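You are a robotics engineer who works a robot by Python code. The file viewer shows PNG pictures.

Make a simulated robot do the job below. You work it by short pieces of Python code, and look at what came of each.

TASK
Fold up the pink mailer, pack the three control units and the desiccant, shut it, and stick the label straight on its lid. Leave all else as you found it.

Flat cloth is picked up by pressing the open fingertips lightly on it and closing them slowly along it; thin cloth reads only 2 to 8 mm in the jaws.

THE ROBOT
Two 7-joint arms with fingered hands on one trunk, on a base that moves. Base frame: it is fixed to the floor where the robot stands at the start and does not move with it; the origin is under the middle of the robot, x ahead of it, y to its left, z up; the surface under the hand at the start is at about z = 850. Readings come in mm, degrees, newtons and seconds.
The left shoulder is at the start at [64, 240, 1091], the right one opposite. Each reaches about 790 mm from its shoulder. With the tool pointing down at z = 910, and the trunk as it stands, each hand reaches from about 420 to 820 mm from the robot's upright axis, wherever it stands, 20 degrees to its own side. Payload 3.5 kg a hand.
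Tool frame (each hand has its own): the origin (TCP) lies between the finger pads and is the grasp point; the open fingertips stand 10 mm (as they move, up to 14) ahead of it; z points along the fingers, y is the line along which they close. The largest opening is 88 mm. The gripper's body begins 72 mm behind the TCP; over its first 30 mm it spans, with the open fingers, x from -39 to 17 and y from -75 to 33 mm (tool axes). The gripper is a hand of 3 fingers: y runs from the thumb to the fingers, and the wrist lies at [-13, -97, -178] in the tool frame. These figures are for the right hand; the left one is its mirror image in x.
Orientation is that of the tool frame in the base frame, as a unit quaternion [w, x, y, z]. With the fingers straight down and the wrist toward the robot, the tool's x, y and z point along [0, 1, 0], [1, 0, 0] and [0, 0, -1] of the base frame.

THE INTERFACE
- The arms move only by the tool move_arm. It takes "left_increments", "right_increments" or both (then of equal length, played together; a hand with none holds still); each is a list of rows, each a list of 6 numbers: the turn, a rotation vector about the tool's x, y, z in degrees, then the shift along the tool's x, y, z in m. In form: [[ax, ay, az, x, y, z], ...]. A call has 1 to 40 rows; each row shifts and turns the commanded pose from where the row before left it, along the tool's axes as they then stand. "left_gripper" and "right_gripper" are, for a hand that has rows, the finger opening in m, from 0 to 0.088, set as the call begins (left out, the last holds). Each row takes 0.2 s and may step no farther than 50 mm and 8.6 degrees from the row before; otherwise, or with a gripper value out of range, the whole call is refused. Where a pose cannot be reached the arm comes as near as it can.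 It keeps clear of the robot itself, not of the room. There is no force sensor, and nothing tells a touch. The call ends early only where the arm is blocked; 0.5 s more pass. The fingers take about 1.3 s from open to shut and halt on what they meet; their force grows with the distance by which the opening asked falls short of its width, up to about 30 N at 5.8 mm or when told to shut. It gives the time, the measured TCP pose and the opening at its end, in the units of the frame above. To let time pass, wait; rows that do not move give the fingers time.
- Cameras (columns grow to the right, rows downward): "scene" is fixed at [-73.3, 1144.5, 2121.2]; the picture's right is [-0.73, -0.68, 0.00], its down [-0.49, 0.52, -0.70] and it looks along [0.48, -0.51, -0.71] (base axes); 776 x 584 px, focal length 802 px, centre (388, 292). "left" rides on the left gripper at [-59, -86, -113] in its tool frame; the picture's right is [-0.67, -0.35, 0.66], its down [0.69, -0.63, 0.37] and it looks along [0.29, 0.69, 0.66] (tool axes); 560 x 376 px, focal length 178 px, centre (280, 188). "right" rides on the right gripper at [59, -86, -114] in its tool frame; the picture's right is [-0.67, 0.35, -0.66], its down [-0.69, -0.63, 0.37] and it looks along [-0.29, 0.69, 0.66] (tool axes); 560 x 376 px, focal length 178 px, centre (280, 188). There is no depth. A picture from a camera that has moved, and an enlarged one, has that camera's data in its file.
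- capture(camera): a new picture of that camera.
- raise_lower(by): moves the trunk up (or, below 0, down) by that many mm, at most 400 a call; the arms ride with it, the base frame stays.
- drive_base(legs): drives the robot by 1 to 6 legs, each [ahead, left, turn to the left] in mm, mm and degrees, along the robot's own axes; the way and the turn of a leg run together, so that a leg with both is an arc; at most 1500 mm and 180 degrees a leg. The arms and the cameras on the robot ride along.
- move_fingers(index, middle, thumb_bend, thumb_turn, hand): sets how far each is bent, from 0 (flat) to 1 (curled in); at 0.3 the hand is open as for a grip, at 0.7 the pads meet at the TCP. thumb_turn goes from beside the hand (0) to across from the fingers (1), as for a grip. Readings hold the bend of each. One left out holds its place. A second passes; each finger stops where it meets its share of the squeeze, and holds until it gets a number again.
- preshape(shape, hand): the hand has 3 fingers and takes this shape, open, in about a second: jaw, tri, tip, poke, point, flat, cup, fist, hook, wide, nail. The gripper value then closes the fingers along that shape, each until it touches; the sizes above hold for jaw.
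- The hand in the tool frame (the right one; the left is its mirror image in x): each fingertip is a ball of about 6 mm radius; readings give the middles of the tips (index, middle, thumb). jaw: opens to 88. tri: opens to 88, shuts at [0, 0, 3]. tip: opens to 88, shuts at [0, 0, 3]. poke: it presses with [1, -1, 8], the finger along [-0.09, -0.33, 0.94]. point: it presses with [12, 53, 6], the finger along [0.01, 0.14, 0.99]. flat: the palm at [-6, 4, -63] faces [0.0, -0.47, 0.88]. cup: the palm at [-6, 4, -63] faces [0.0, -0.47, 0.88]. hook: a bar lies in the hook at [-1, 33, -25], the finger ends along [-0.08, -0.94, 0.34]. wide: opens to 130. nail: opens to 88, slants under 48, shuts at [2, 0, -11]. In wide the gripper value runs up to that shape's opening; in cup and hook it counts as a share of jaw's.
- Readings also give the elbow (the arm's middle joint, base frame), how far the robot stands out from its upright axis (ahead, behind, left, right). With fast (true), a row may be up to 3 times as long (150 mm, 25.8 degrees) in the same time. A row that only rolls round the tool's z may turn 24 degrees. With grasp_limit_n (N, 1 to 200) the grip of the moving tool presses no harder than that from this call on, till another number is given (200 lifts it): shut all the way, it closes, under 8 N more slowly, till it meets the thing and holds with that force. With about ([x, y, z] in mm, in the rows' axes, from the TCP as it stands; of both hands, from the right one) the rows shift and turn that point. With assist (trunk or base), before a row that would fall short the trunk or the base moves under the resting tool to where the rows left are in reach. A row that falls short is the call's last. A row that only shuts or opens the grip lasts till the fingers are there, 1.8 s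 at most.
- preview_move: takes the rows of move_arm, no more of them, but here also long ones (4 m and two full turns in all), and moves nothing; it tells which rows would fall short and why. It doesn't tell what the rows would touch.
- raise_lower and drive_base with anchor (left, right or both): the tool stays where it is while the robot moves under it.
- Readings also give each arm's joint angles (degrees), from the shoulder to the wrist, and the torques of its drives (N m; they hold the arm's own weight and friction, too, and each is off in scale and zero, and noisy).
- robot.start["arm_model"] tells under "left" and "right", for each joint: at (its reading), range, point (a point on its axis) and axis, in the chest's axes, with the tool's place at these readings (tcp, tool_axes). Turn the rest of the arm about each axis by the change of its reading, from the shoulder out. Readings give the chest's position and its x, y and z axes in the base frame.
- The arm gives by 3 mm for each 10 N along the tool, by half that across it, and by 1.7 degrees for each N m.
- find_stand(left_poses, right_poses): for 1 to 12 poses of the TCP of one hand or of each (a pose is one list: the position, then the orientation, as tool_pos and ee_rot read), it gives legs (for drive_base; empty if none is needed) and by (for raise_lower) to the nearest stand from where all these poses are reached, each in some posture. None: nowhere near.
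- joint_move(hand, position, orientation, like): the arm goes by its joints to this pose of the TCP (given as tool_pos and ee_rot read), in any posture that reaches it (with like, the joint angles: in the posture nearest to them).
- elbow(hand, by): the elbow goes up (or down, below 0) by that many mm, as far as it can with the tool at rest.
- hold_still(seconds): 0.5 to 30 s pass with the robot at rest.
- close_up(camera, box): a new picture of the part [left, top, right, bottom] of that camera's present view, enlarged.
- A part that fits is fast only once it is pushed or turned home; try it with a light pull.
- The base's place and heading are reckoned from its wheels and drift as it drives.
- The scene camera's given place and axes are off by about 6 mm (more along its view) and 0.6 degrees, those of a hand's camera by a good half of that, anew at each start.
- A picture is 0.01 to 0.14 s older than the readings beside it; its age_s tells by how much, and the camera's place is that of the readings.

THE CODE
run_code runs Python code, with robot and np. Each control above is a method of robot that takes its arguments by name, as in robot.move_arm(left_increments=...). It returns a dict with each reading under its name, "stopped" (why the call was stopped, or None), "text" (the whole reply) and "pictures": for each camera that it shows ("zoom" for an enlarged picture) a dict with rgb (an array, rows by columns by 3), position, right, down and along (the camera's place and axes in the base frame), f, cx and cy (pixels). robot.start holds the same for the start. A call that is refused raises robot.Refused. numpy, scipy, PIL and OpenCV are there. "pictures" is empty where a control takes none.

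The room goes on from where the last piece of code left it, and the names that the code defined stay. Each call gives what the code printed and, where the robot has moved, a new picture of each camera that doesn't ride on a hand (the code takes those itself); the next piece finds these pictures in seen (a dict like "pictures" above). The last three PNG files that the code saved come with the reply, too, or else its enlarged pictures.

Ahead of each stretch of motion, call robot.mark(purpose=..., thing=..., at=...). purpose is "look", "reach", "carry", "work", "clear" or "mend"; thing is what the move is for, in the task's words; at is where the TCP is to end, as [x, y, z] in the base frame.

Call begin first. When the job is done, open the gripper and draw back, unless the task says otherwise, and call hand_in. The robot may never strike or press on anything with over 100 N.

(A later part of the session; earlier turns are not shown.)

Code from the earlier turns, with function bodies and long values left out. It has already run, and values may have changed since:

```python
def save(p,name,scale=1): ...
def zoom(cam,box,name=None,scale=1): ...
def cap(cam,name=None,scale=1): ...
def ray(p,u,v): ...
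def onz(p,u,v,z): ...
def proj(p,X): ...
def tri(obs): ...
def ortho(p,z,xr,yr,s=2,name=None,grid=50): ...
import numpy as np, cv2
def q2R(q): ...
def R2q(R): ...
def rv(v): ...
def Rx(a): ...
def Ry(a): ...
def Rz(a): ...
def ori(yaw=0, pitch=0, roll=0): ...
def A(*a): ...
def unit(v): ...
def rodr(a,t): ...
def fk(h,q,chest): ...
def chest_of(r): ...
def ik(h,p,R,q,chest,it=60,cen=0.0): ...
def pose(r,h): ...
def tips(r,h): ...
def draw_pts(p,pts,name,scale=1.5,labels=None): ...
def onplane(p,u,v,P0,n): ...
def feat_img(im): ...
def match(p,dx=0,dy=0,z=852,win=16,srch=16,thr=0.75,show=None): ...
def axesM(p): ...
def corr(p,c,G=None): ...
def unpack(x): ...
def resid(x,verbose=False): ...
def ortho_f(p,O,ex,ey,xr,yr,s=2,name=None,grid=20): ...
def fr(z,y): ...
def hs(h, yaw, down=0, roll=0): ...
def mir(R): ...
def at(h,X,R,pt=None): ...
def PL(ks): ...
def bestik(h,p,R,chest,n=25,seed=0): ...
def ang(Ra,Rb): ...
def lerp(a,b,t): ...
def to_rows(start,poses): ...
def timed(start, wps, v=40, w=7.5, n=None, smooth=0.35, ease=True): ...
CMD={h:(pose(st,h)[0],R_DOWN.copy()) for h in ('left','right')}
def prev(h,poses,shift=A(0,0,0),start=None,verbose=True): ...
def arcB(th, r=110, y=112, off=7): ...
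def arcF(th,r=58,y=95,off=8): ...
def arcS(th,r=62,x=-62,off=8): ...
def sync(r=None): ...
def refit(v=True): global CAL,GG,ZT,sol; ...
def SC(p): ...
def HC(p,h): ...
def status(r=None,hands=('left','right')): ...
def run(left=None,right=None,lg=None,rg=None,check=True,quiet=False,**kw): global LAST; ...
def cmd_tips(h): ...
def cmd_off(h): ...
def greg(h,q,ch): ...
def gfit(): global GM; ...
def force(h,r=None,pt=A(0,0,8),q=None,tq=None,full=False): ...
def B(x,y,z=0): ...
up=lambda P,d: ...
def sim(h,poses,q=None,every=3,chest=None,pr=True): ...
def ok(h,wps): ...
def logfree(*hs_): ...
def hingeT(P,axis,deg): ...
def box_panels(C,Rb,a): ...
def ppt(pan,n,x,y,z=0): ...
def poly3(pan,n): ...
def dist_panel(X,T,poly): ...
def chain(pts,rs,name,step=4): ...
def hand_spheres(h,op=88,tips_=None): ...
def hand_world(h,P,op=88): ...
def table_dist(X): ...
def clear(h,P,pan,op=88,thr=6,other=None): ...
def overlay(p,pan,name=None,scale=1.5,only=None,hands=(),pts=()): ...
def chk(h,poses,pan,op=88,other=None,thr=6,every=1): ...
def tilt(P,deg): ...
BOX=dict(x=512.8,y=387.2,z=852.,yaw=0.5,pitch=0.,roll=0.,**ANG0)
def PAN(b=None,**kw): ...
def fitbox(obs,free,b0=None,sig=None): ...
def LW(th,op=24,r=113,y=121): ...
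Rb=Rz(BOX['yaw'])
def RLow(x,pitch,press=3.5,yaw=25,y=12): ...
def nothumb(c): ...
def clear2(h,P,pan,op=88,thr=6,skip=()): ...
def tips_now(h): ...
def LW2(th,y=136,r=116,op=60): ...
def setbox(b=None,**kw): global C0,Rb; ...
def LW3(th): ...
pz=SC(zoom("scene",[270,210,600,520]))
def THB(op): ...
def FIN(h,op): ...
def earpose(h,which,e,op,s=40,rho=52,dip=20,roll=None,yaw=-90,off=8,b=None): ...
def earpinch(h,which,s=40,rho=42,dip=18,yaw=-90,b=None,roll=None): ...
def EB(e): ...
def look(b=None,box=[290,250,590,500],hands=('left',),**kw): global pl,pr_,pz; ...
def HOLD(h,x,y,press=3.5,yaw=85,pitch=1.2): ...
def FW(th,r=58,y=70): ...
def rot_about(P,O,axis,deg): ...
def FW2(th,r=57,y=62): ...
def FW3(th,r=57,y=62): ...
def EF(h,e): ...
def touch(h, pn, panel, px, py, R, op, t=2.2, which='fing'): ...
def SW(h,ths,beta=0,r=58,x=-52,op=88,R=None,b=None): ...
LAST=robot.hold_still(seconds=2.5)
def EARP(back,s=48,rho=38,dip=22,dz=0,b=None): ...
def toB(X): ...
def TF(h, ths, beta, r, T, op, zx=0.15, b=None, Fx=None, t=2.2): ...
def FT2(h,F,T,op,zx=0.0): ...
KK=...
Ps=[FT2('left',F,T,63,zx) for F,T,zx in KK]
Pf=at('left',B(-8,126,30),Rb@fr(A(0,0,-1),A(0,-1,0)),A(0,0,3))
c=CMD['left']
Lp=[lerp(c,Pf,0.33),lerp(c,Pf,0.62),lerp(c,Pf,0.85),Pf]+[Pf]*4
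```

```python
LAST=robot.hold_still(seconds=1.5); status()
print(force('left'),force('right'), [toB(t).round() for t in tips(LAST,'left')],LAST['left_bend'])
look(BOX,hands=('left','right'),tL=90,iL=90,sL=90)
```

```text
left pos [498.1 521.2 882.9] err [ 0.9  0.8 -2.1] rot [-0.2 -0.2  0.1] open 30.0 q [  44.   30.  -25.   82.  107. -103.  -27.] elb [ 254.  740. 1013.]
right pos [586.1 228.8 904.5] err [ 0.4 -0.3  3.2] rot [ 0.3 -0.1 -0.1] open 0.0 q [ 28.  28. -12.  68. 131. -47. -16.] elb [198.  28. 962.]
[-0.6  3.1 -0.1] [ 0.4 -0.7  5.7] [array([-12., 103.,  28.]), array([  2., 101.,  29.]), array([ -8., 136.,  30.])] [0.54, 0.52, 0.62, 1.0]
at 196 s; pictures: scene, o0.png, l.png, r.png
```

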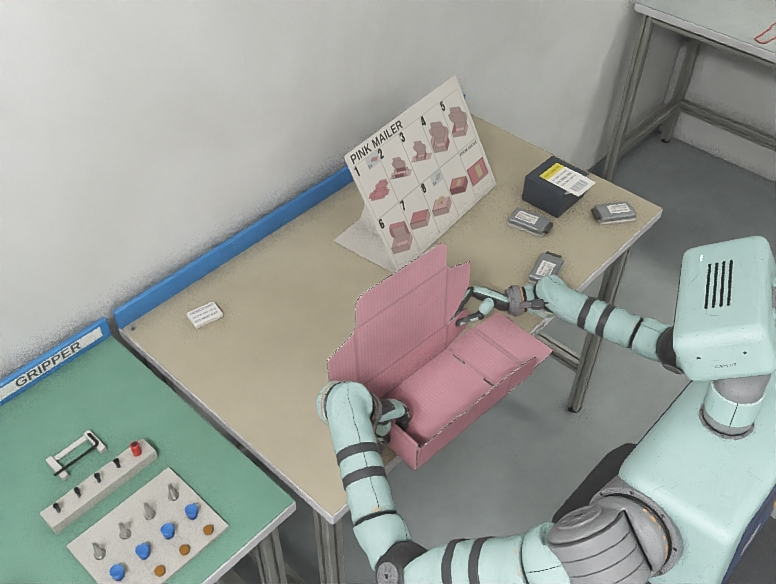

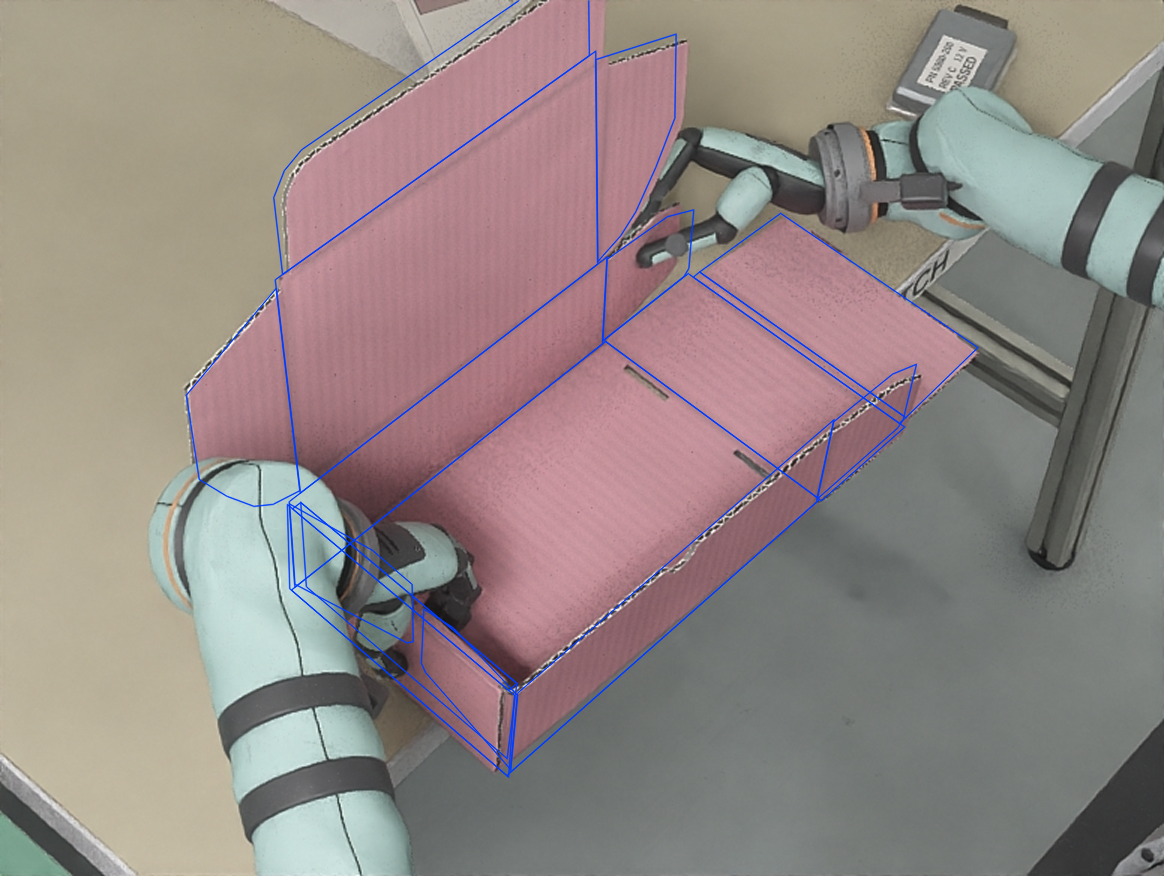

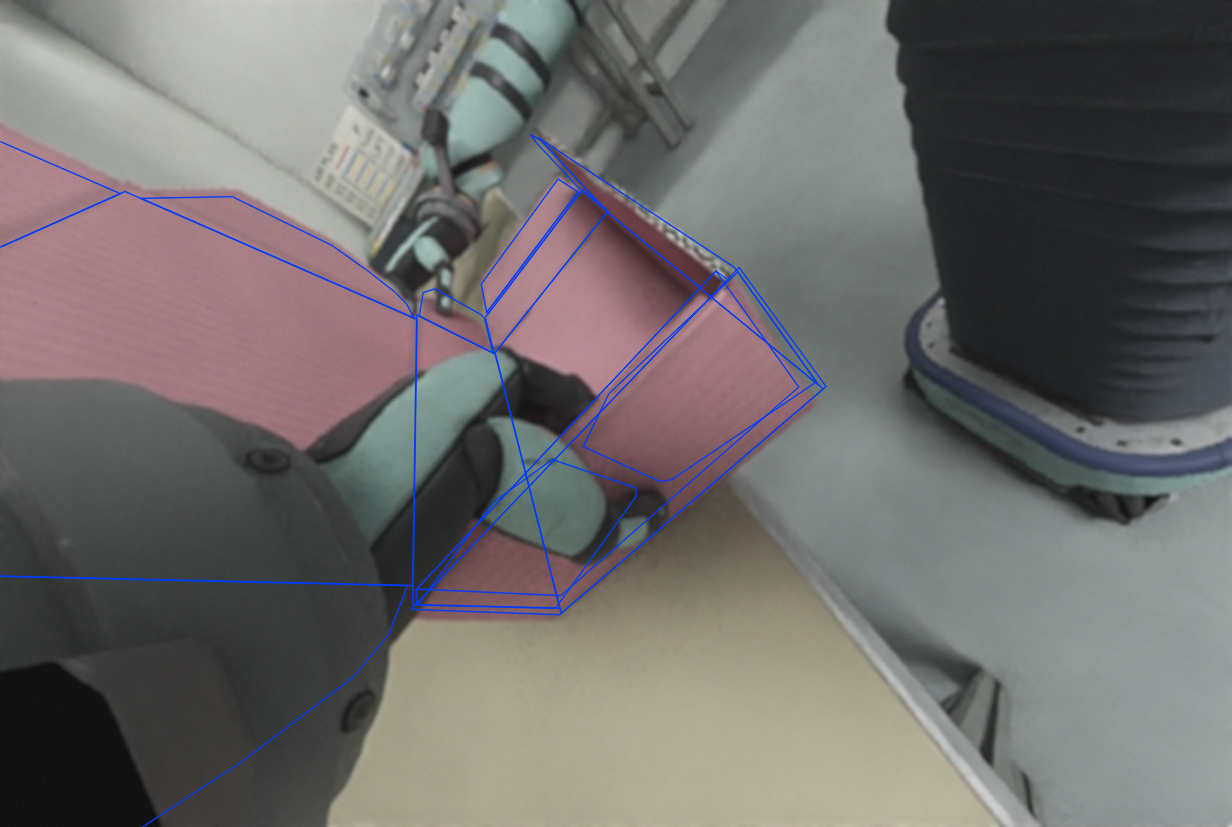

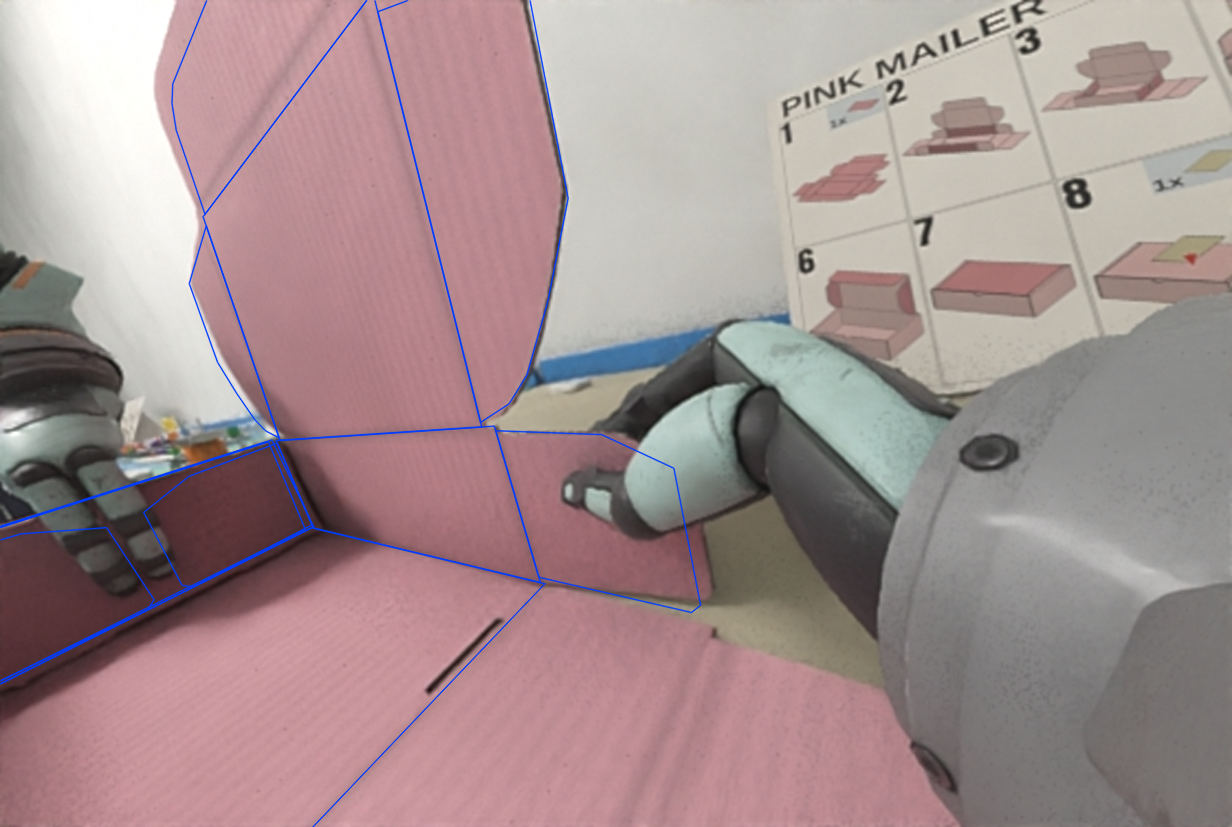

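```python
r=robot.capture(camera='right'); print(r['text'][:600])
z=zoom('right',[0,180,160,330],'z1.png',1.5)
```

```text
taken
at 196 s; pictures: z1.png
```

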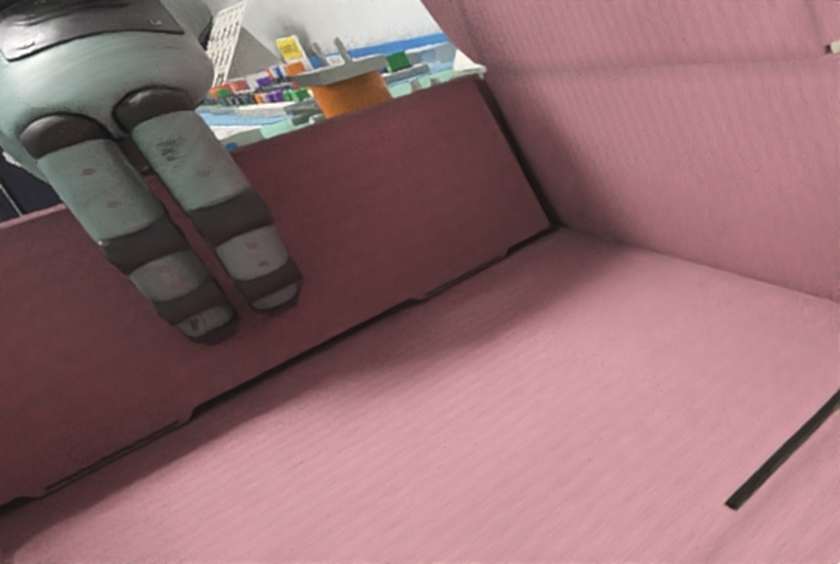

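```python
c=CMD['left']
Lp=[(c[0]+Rb@A(0,d,0),c[1]) for d in (1.5,3,4.5,6,6,6,6)]
run(Lp,lg=0,grasp_limit_n=200)
print(force('left'),force('right'), [toB(t).round() for t in tips(LAST,'left')],LAST['left_bend'])
look(BOX,hands=(),tL=90,iL=90,sL=90)
z=zoom('right',[0,180,160,330],'z1.png',1.5)
```

```text
t 197.7 rows 7
left pos [497.3 527.1 882.5] err [-0.1  0.7 -2.5] rot [-0.2 -0.2  0.1] open 21.0 q [  43.   30.  -23.   81.  107. -104.  -27.] elb [ 254.  742. 1012.]
right pos [587.8 229.8 903.2] err [2.1 0.7 1.9] rot [ 0.3 -0.1 -0.1] open 0.0 q [ 28.  28. -12.  68. 131. -48. -16.] elb [194.  33. 965.]
[-0.1  2.1  0.5] [ 0.2 -0.4  6.1] [array([-14., 114.,  28.]), array([  1., 113.,  30.]), array([ -9., 136.,  30.])] [0.6, 0.59, 0.78, 1.0]
at 198 s; pictures: scene, o0.png, z1.png
```

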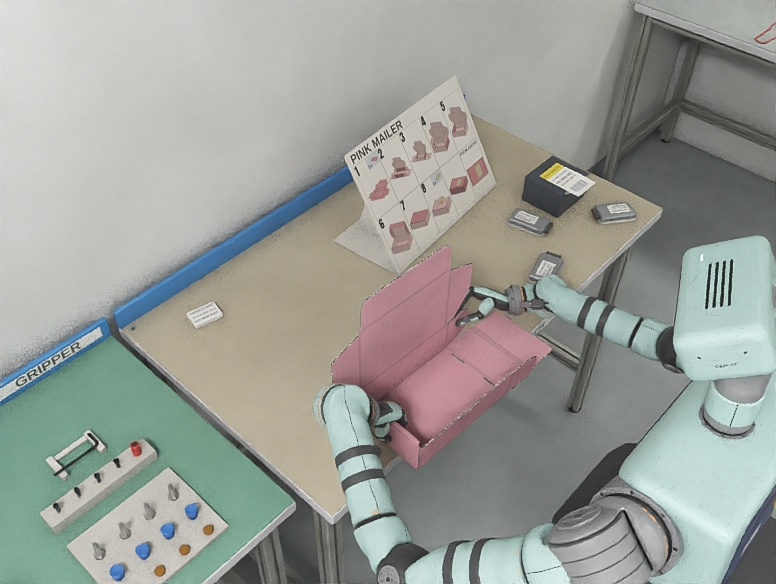

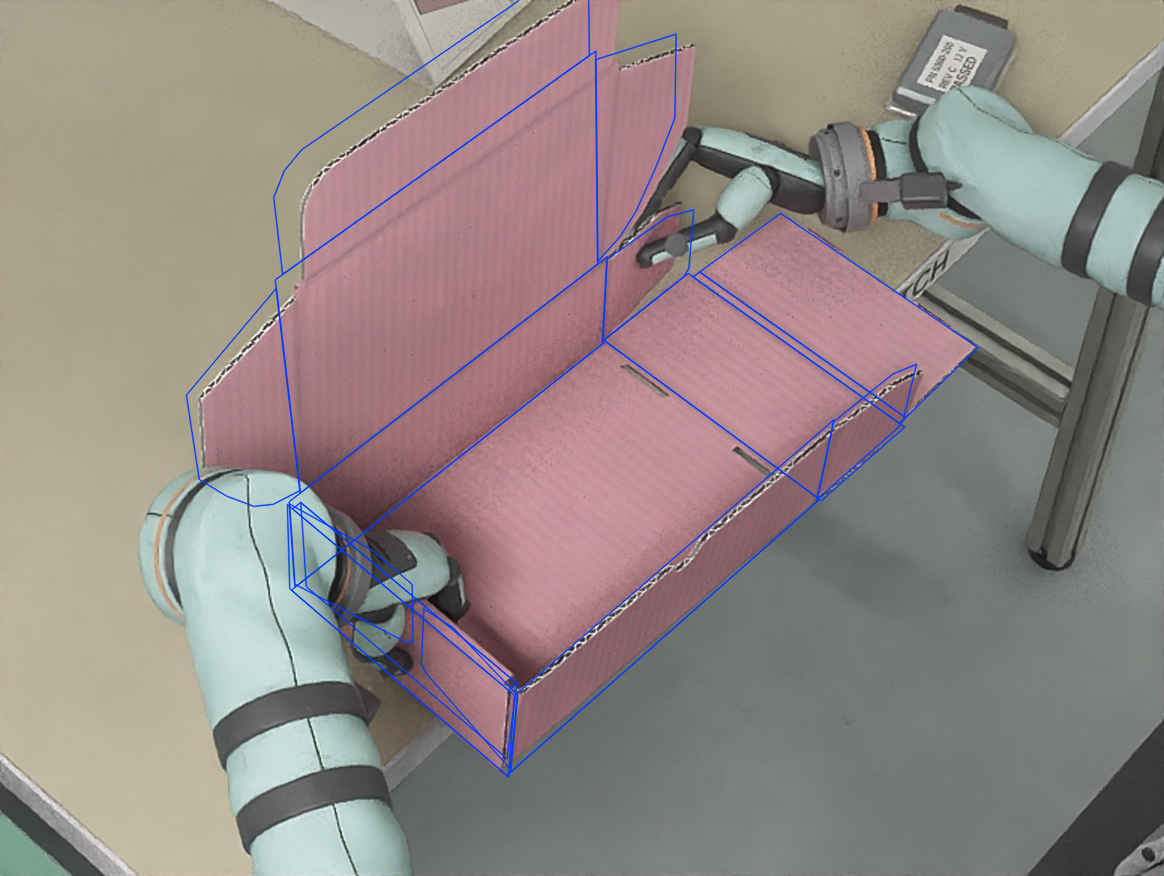

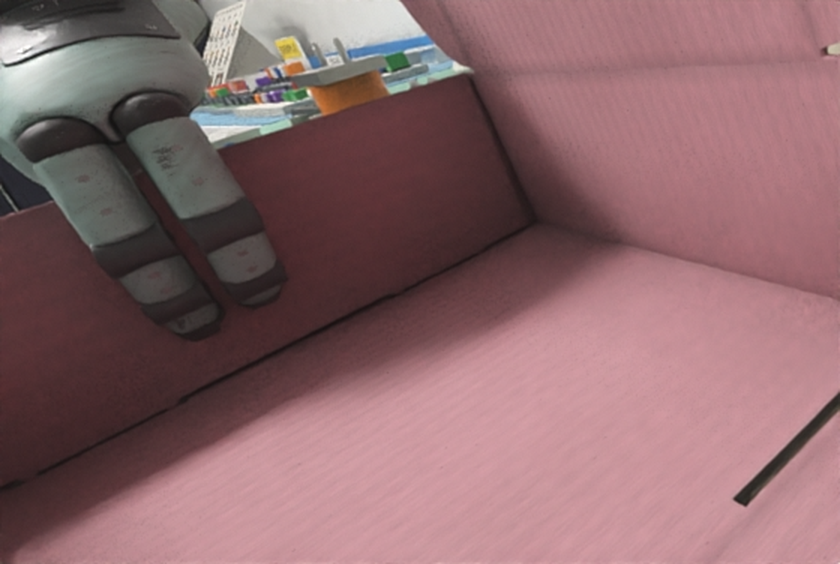

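```python
z0=zoom('right',[0,225,150,315],'z0.png',1.5)
c=CMD['left']
Lp=[(c[0]+Rb@A(0,-1,-d),c[1]) for d in (2,4,6,6)]
run(Lp)
print(force('left'),force('right'), [toB(t).round() for t in tips(LAST,'left')],LAST['left_bend'])
print(LAST['text'][:400])
z=zoom('right',[0,225,150,315],'z1.png',1.5)
```

```text
t 198.8 rows 4
left pos [497.4 525.6 879.5] err [0.  0.2 0.5] rot [-0.3 -0.2 -0.1] open 14.4 q [  43.   30.  -23.   81.  107. -104.  -28.] elb [ 252.  742. 1008.]
right pos [585.2 228.1 903.9] err [-0.5 -1.   2.6] rot [ 0.1 -0.3 -0.2] open 0.0 q [ 29.  28. -12.  68. 131. -47. -16.] elb [194.  33. 965.]
[-3.   5.5  9.7] [ 1.2 -2.4  6.1] [array([-11., 116.,  25.]), array([  1., 115.,  27.]), array([ -8., 131.,  27.])] [0.63, 0.62, 0.71, 1.0]
t: 198.8
left_tool_pos: [497.4, 525.6, 879.5]
left_ee_rot: [0.003, 1.0, -0.014, 0.002]
left_opening: 14.4
left_shape: jaw
left_bend: [0.63, 0.62, 0.71, 1.0]
left_fingertips: [[-3.1, 15.2, 2.9], [8.9, 16.4, 0.9], [-0.5, -0.3, 0.2]]
left_joint angles: [43.1, 29.6, -23.4, 80.8, 107.1, -103.8, -27.8]
left_joint torques: [10.88, 1.31, 1.67, 2.13, 0.03, 0.46, -0.14]
left_elbow: [252.4, 741.5, 1008.2]
ri
at 199 s; pictures: scene, z0.png, z1.png
```

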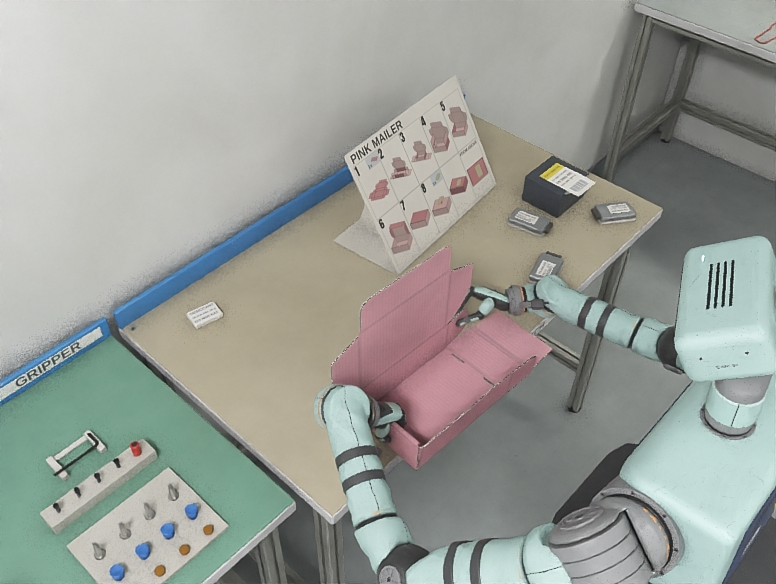

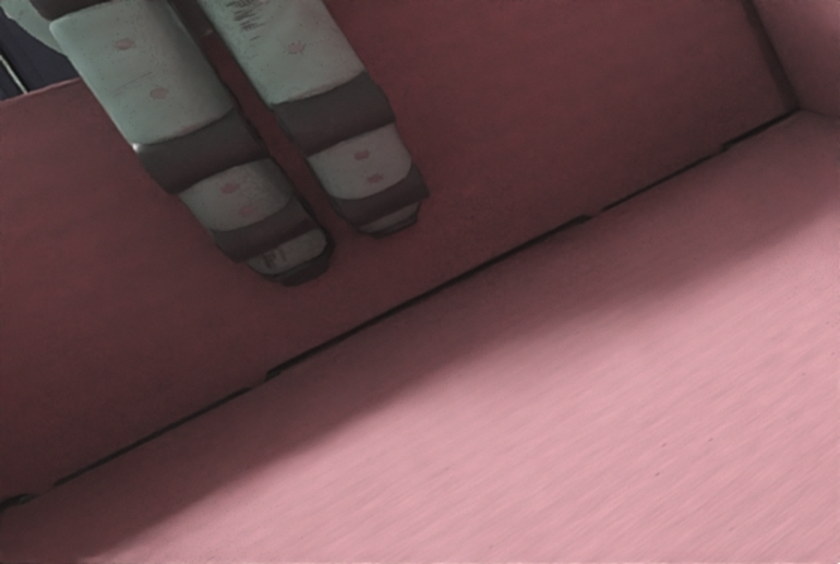

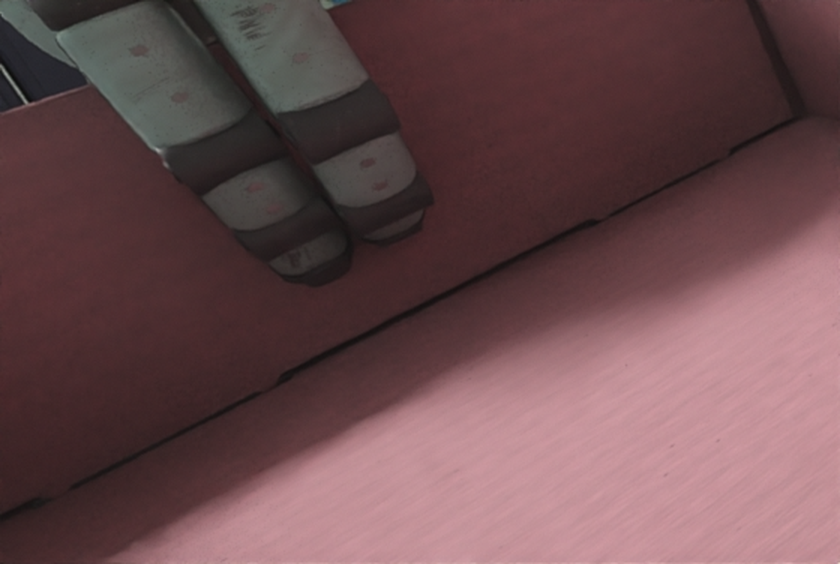

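```python
c=CMD['left']; p=toB(c[0]); print(p.round(1))
LH=HOLD('left',0,-18,press=5); print(toB(LH[0]).round(1))
P1=(B(p[0],124,p[2]+6),c[1]); P2=(B(-6,118,60),c[1]); P3=(B(-4,92,100),lerp(c,LH,0.5)[1]); P4=(B(-2,52,92),LH[1])
Lp=[P1,P1]+timed(P1,[P2,P3,P4],v=26,w=6); print(len(Lp))
robot.mark(purpose='clear',thing='left side wall of the pink mailer',at=list(P4[0]))
run(Lp,lg=88)
setbox(BOX,sL=90,tL=90,iL=90,eFL=90,eBL=90)
look(BOX,hands=('left',))
z=zoom('right',[0,200,170,330],'z1.png',1.5)
```

```text
[ -8. 131.  27.]
[-6.3 31.4  4. ]
8
t 200.8 rows 8
left pos [502.9 444.6 942.1] err [ 1.7 -1.7 -1.9] rot [ 0.1 -0.1  0.1] open 83.1 q [  51.   25.  -28.   86.  103. -102.  -11.] elb [ 286.  708. 1030.]
right pos [586.2 228.2 903.2] err [ 0.5 -0.9  1.9] rot [ 0.2 -0.2 -0.2] open 0.0 q [ 28.  28. -12.  68. 130. -47. -16.] elb [194.  33. 965.]
at 201 s; pictures: scene, o0.png, l.png, z1.png
```

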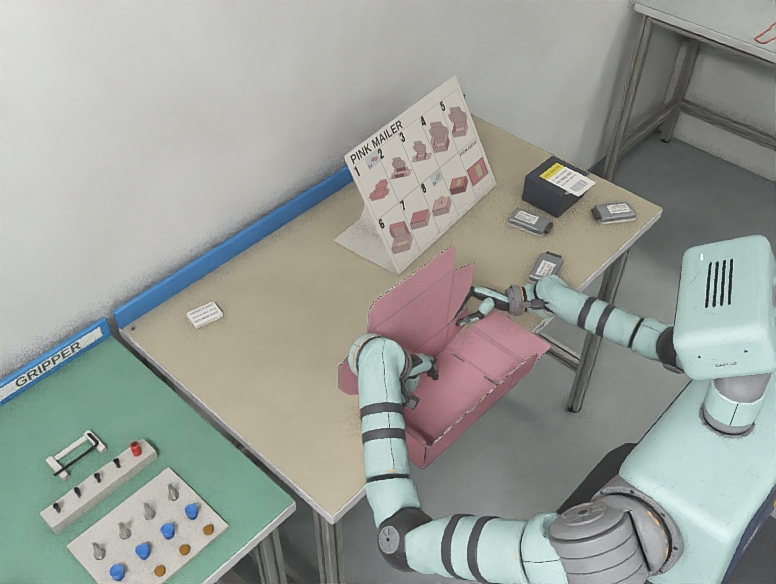

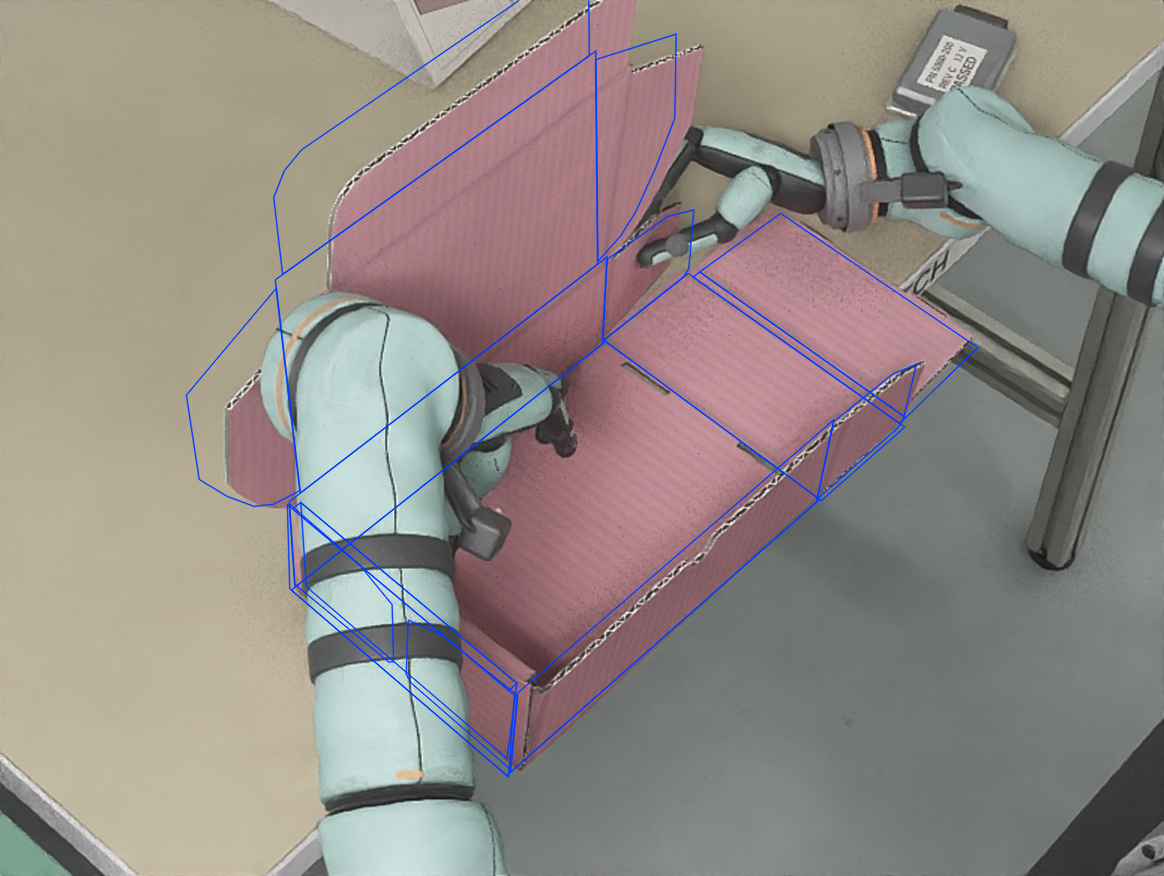

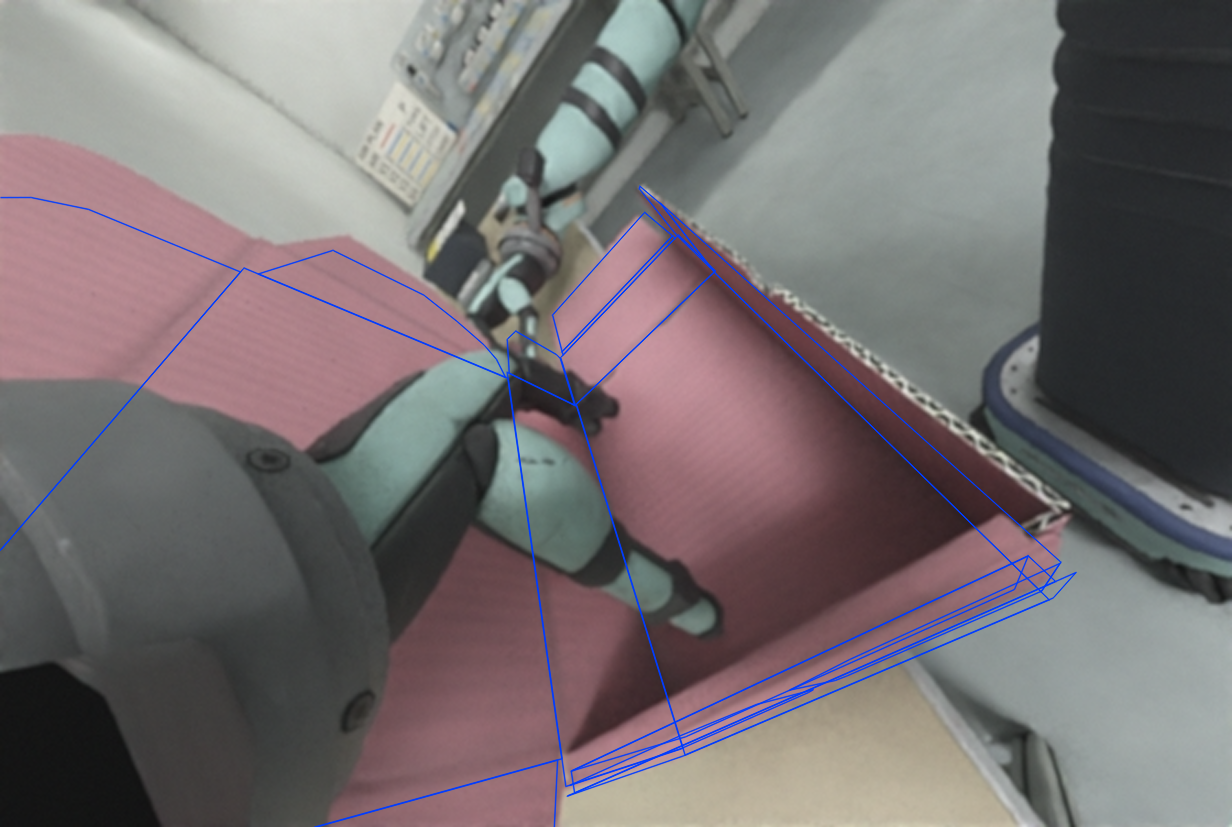

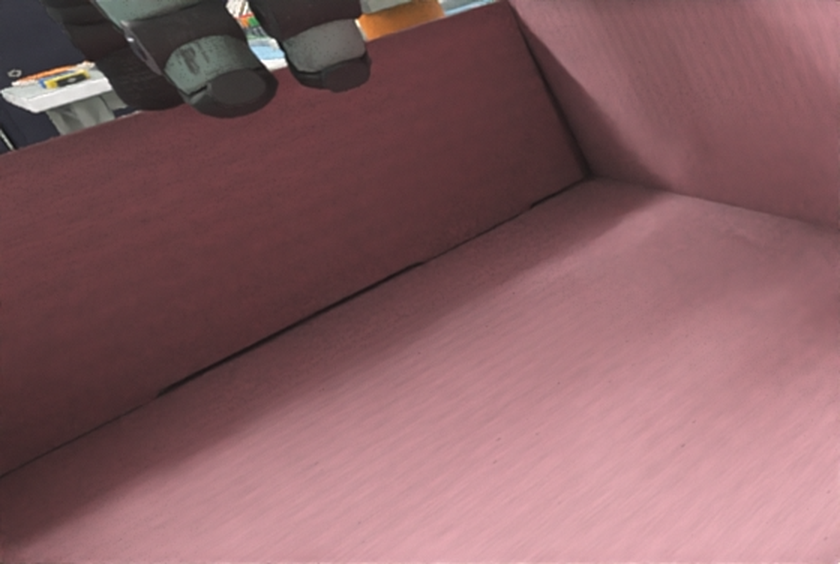

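```python
pr_=HC(cap('right'),'right')
obs=[(pz,1.5,[('iR',-76,-283,971,340),('lid',316,-117.3,632,63),('floor',58,-122,623,365),('floor',28,-122,667,392),('floor',-28,-122,740,446),('floor',81.7,128,292,591),('floor',-81.7,128,521,768),('eFR',-139,-202.5,921,364),('front',-156.5,125.3,536,689),('fR',287,-183,701,47)])]
b=fitbox(obs,['x','y','yaw','back','lid','front'],BOX,sig={'back':3})
setbox(b); overlay(pz,PAN(b),'o0.png'); overlay(pr_,PAN(b),'r.png',2.2)
print([toB(t).round() for t in tips(LAST,'right')])
X,r,nm=hand_world('right',(A(0,0,0),np.eye(3)),36)
for x,rr,n in zip(X,r,nm):
    if n[:3] in('idx','thb','pal'): print(n,x.round(),rr,end='; ')
```

```text
{'x': 502.6, 'y': 391.1, 'yaw': -0.5, 'back': 88.7, 'lid': 4.9, 'front': 84.6} res [ 1.9 -1.3 -1.5  3.8  2.2 -0.5 -0.8 -0.1 -0.  -0.6  1.9 -0.5 -3.2  2.1  0.2 -2.3 -0.5  4.   0.   0.2]
[array([  87., -156.,   56.]), array([  90., -164.,   41.]), array([  79., -161.,   49.])]
idx0 [ 10.  24. -68.] 9.0; idx0 [ 10.  25. -64.] 8.88888888888889; idx0 [ 10.  26. -60.] 8.777777777777779; idx0 [  9.  27. -56.] 8.666666666666666; idx0 [  9.  28. -52.] 8.555555555555555; idx0 [  9.  29. -48.] 8.444444444444445; idx0 [  9.  30. -44.] 8.333333333333334; idx0 [  8.  31. -40.] 8.222222222222221; idx0 [  8.  32. -36.] 8.11111111111111; idx0 [  8.  33. -32.] 8.0; idx1 [  8.  33. -32.] 8.0; idx1 [  8.  32. -28.] 7.8; idx1 [  7.  31. -24.] 7.6; idx1 [  7.  30. -20.] 7.4; idx1 [  6.  29. -16.] 7.2; idx1 [  6.  28. -12.] 7.0; idx2 [  6.  28. -12.] 7.0; idx2 [ 6. 27. -7.] 6.666666666666667; idx2 [ 5. 25. -2.] 6.333333333333333; idx2 [ 5. 24.  3.] 6.0; thb0 [  5. -23. -76.] 15.0; thb0 [  5. -24. -72.] 14.5; thb0 [  4. -25. -68.] 14.0; thb0 [  4. -26. -64.] 13.5; thb0 [  4. -26. -60.] 13.0; thb0 [  4. -27. -56.] 12.5; thb0 [  3. -28.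 -52.] 12.0; thb0 [  3. -29. -49.] 11.5; thb0 [  3. -30. -45.] 11.0; thb0 [  2. -31. -41.] 10.5; thb0 [  2. -32. -37.] 10.0; thb1 [  2. -32. -37.] 10.0; thb1 [  2. -31. -32.] 9.6; thb1 [  2. -31. -28.] 9.2; thb1 [  1. -30. -23.] 8.8; thb1 [  1. -30. -18.] 8.4; thb1 [  1. -30. -14.] 8.0; thb2 [  1. -30. -14.] 8.0; thb2 [  1. -28. -10.] 7.5; thb2 [  1. -27.  -6.] 7.0; thb2 [  0. -26.  -2.] 6.5; thb2 [  0. -25.   2.] 6.0; palm0 [  5.  18. -72.] 13.0; palm0 [  5.  11. -77.] 13.5; palm0 [  4.   4. -82.] 14.0; palm0 [  4.  -4. -86.] 14.5; palm0 [  4. -11. -91.] 15.0; palm0 [  3. -18. -96.] 15.5; palm0 [   3.  -26. -100.] 16.0; palm0 [   2.  -33. -105.] 16.5; palm0 [   2.  -40. -110.] 17.0; palm0 [-12.  18. -72.] 13.0; palm0 [-12.  11. -77.] 13.5; palm0 [-13.   4. -82.] 14.0; palm0 [-13.  -4. -86.] 14.5; palm0 [-14. -11. -91.] 15.0; palm0 [-14. -18. -96.] 15.5; palm0 [ -14.  -26. -100.] 16.0; palm0 [ -15.  -33. -105.] 16.5; palm0 [ -15.  -40. -110.] 17.0;
at 201 s; pictures: o0.png, r.png
```

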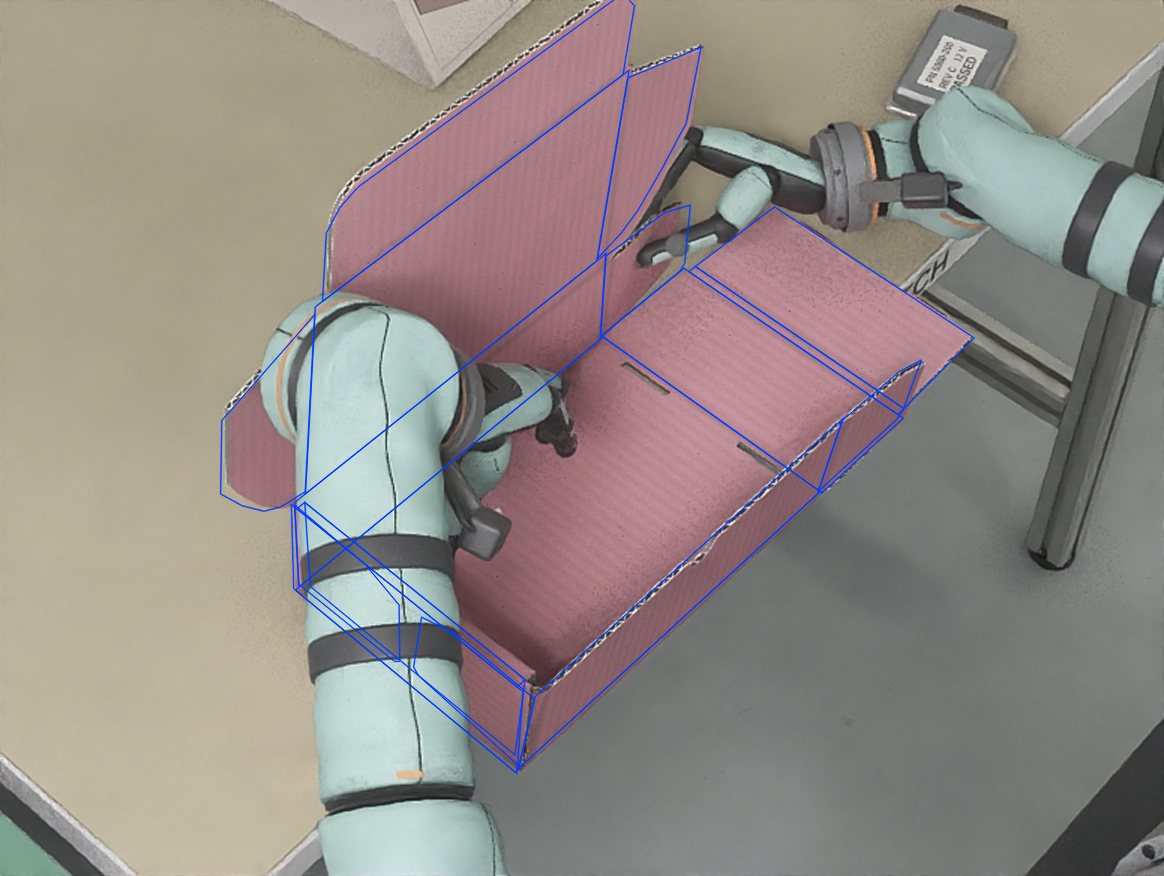

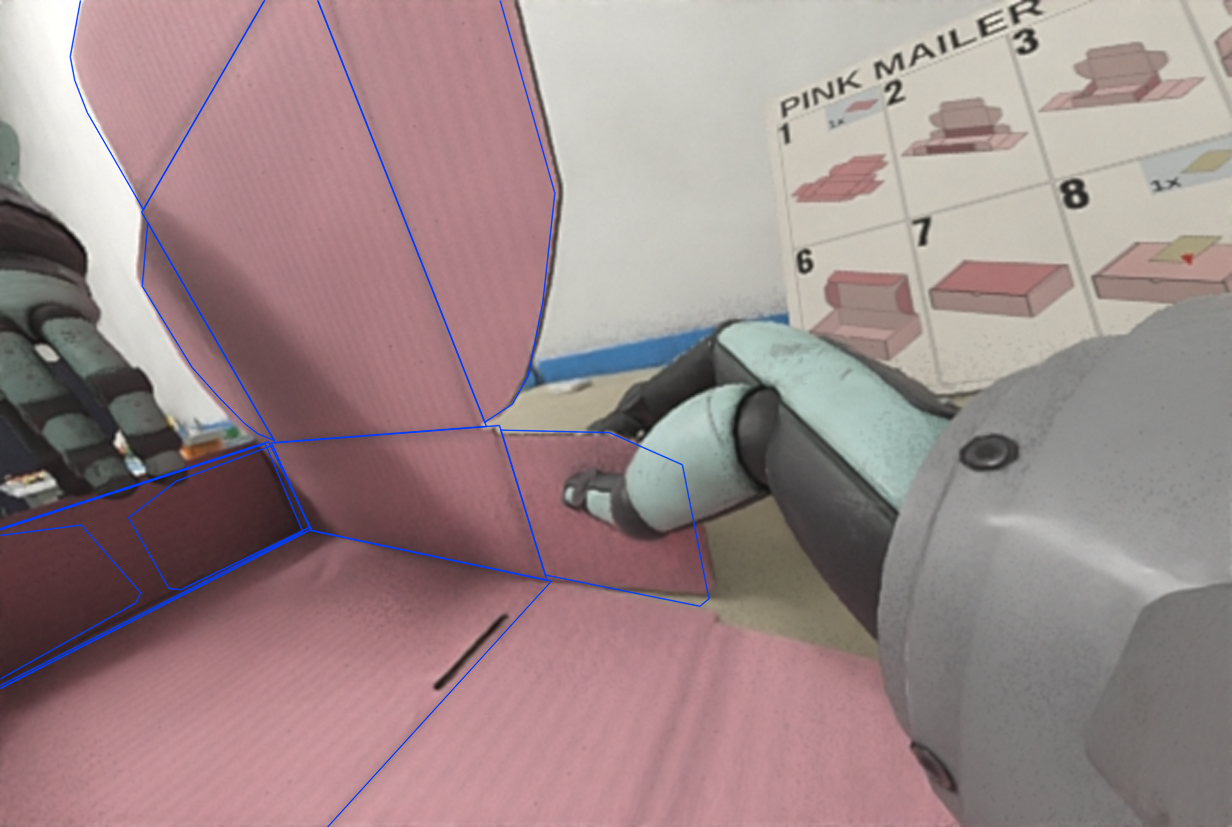

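```python
def EBF(e,op=36):
    bk=np.interp(e,[0,90,130],[90,89,83]); pn=PAN(BOX,back=bk,eBR=e)
    X=ppt(pn,'eBR',81.7+np.interp(e,[0,60],[48,42]),-(125.3+np.interp(e,[0,40,90,176],[40,48,52,50])),-8.5)
    R=Rb@hs('right',np.interp(e,[0,80,176],[-90,-88,-56]),np.interp(e,[0,80,150],[22,26,36]),np.interp(e,[0,50],[14,0]))
    return at('right',X,R,FIN('right',op)),pn
es_=[0,15,32,50,70,90,110,130,148,163,172,176]
LH=HOLD('left',-6,-18,press=5)
oth=hand_world('left',LH,80)
Rp=[EBF(e)[0] for e in es_]
for e,P in zip(es_,Rp):
    X,r,nm=hand_world('right',P,36); d=(np.linalg.norm(X[:,None]-oth[0][None],axis=2)-r[:,None]-oth[1][None]).min()
    print(e,toB(P[0]).round(),clear2('right',P,EBF(e)[1],op=36,thr=8),'other',round(d))
_=sim('right',Rp,every=3)
print(clear2('left',LH,PAN(BOX),op=80,thr=20))
```

```text
0 [  66. -170.   46.] ['eBR:idx2 -1', 'eBR:mid2 3'] other 143
15 [  55. -173.   46.] ['eBR:idx2 -1', 'eBR:mid2 3'] other 143
32 [  40. -172.   46.] ['eBR:idx2 -1', 'eBR:mid2 3'] other 139
50 [  26. -165.   46.] ['eBR:idx2 -1', 'eBR:mid2 3'] other 131
70 [  14. -152.   46.] ['eBR:idx2 -2', 'eBR:mid2 4'] other 118
90 [   6. -134.   46.] ['eBR:idx2 -2', 'eBR:mid2 4'] other 100
110 [  10. -112.   49.] ['eFR:flange0 5', 'eBR:idx2 -2', 'eBR:mid2 5'] other 76
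130 [ 19. -93.  51.] ['eFR:flange0 2', 'eBR:idx2 -2', 'eBR:mid2 4'] other 53
148 [ 31. -78.  49.] ['eFR:flange0 6', 'eBR:idx2 -1', 'eBR:mid2 4'] other 35
163 [ 43. -69.  48.] ['front:flange0 7', 'eFR:flange0 8', 'eBR:idx2 -1', 'eBR:mid2 3'] other 28
172 [ 51. -65.  47.] ['front:flange0 7', 'front:wrist0 6', 'back:mid1 8', 'eFR:wrist0 8', 'eBR:idx2 -1', 'eBR:mid1 2'] other 28
176 [ 54. -64.  47.] ['front:flange0 8', 'front:wrist0 5', 'back:idx2 5', 'back:mid1 5', 'eFR:wrist0 7', 'eBR:idx2 -0', 'eBR:mid1 1'] other 29
0 [ 28.  31. -14.  70. 128. -51.  -5.] elb [192.  12. 968.] 
3 [ 24.  47. -30.  90. 109. -29.  26.] elb [ 164.  -51. 1001.] 
6 [ 19.  37. -28. 105.  47. -37.  82.] elb [144. -16. 962.] 
9 [ 19.  12. -21. 104.  17. -60.  99.] elb [144. 105. 913.] 
11 [ 20.   7. -20. 101.  11. -61. 103.] elb [147. 128. 912.] 
['floor:idx2 -4', 'floor:mid2 -4', 'floor:thb2 -4', 'tL:flange0 16', 'iL:flange0 16', 'TABLE:mid2 -2']
at 201 s; pictures: none, as the robot has not moved
```

```python
def EBF(e,op=36):
    bk=np.interp(e,[0,90,130],[90,89,83]); pn=PAN(BOX,back=bk,eBR=e)
    X=ppt(pn,'eBR',81.7+np.interp(e,[0,60],[48,41]),-(125.3+np.interp(e,[0,40,90,176],[40,48,52,50])),-8.5)
    R=Rb@hs('right',np.interp(e,[0,80,176],[-90,-88,-60]),np.interp(e,[0,30,100,150],[22,25,38,44]),np.interp(e,[0,50],[14,0]))
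    return at('right',X,R,FIN('right',op)),pn
Rw=[EBF(e)[0] for e in es_]
for e,P in zip(es_,Rw):
    cl=[c for c in clear2('right',P,EBF(e)[1],op=36,thr=10) if not c.startswith('eBR')]
    if cl: print(e,cl)
c=CMD['right']
Rp=[c,lerp(c,Rw[0],0.3),lerp(c,Rw[0],0.6),lerp(c,Rw[0],0.9)]+timed(lerp(c,Rw[0],0.9),Rw[1:],v=15,w=6,smooth=0)
Rp+=[Rp[-1]]*5
Lp=timed(CMD['left'],[up(LH,14),LH],v=30,w=6); print(len(Lp),len(Rp))
Rp=[c]*max(0,len(Lp)-4)+Rp
_=sim('right',Rp,every=5)
print(ok('right',Rp))
robot.mark(purpose='work',thing='back right ear of the pink mailer',at=list(Rp[-1][0]))
run(Lp,Rp,rg=36)
print(force('left'),force('right'))
look(BOX,hands=('left','right'),eBR=168,back=83,lid=2)
```

```text
172 ['back:idx2 8', 'back:mid0 5']
176 ['back:idx2 5', 'back:mid0 3', 'lid:idx0 9']
5 22
0 [ 29.  26. -10.  67. 128. -49. -15.] elb [196.  35. 959.] 
5 [ 26.  27.  -7.  73. 117. -55.   4.] elb [181.  27. 954.] 
10 [ 20.  40. -24. 102.  68. -42.  62.] elb [150. -30. 974.] 
15 [ 23.  17. -22. 106.  28. -69.  95.] elb [162.  84. 925.] 
20 [ 24.  10. -21. 101.  19. -71. 100.] elb [169. 116. 922.] 
22 [ 24.  10. -21. 101.  19. -71. 100.] elb [169. 117. 922.] 
every row is in reach
t 205.9 rows 23
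left pos [492.5 420.8 860.5] err [ 1.9 -1.8  4.5] rot [-0.3 -0.9 -0.1] open 79.7 q [ 44.  19. -30.  80.  91. -92. -20.] elb [260. 682. 990.]
right pos [552.6 326.4 900.1] err [-3.1  0.6  2.2] rot [-0.1  0.  -0.2] open 36.5 q [ 28.  20. -30. 103.  21. -72. 113.] elb [188.  81. 938.]
[ 4.3  2.3 15.1] [-4.  -0.3 -0.2]
at 208 s; pictures: scene, o0.png, l.png, r.png
```

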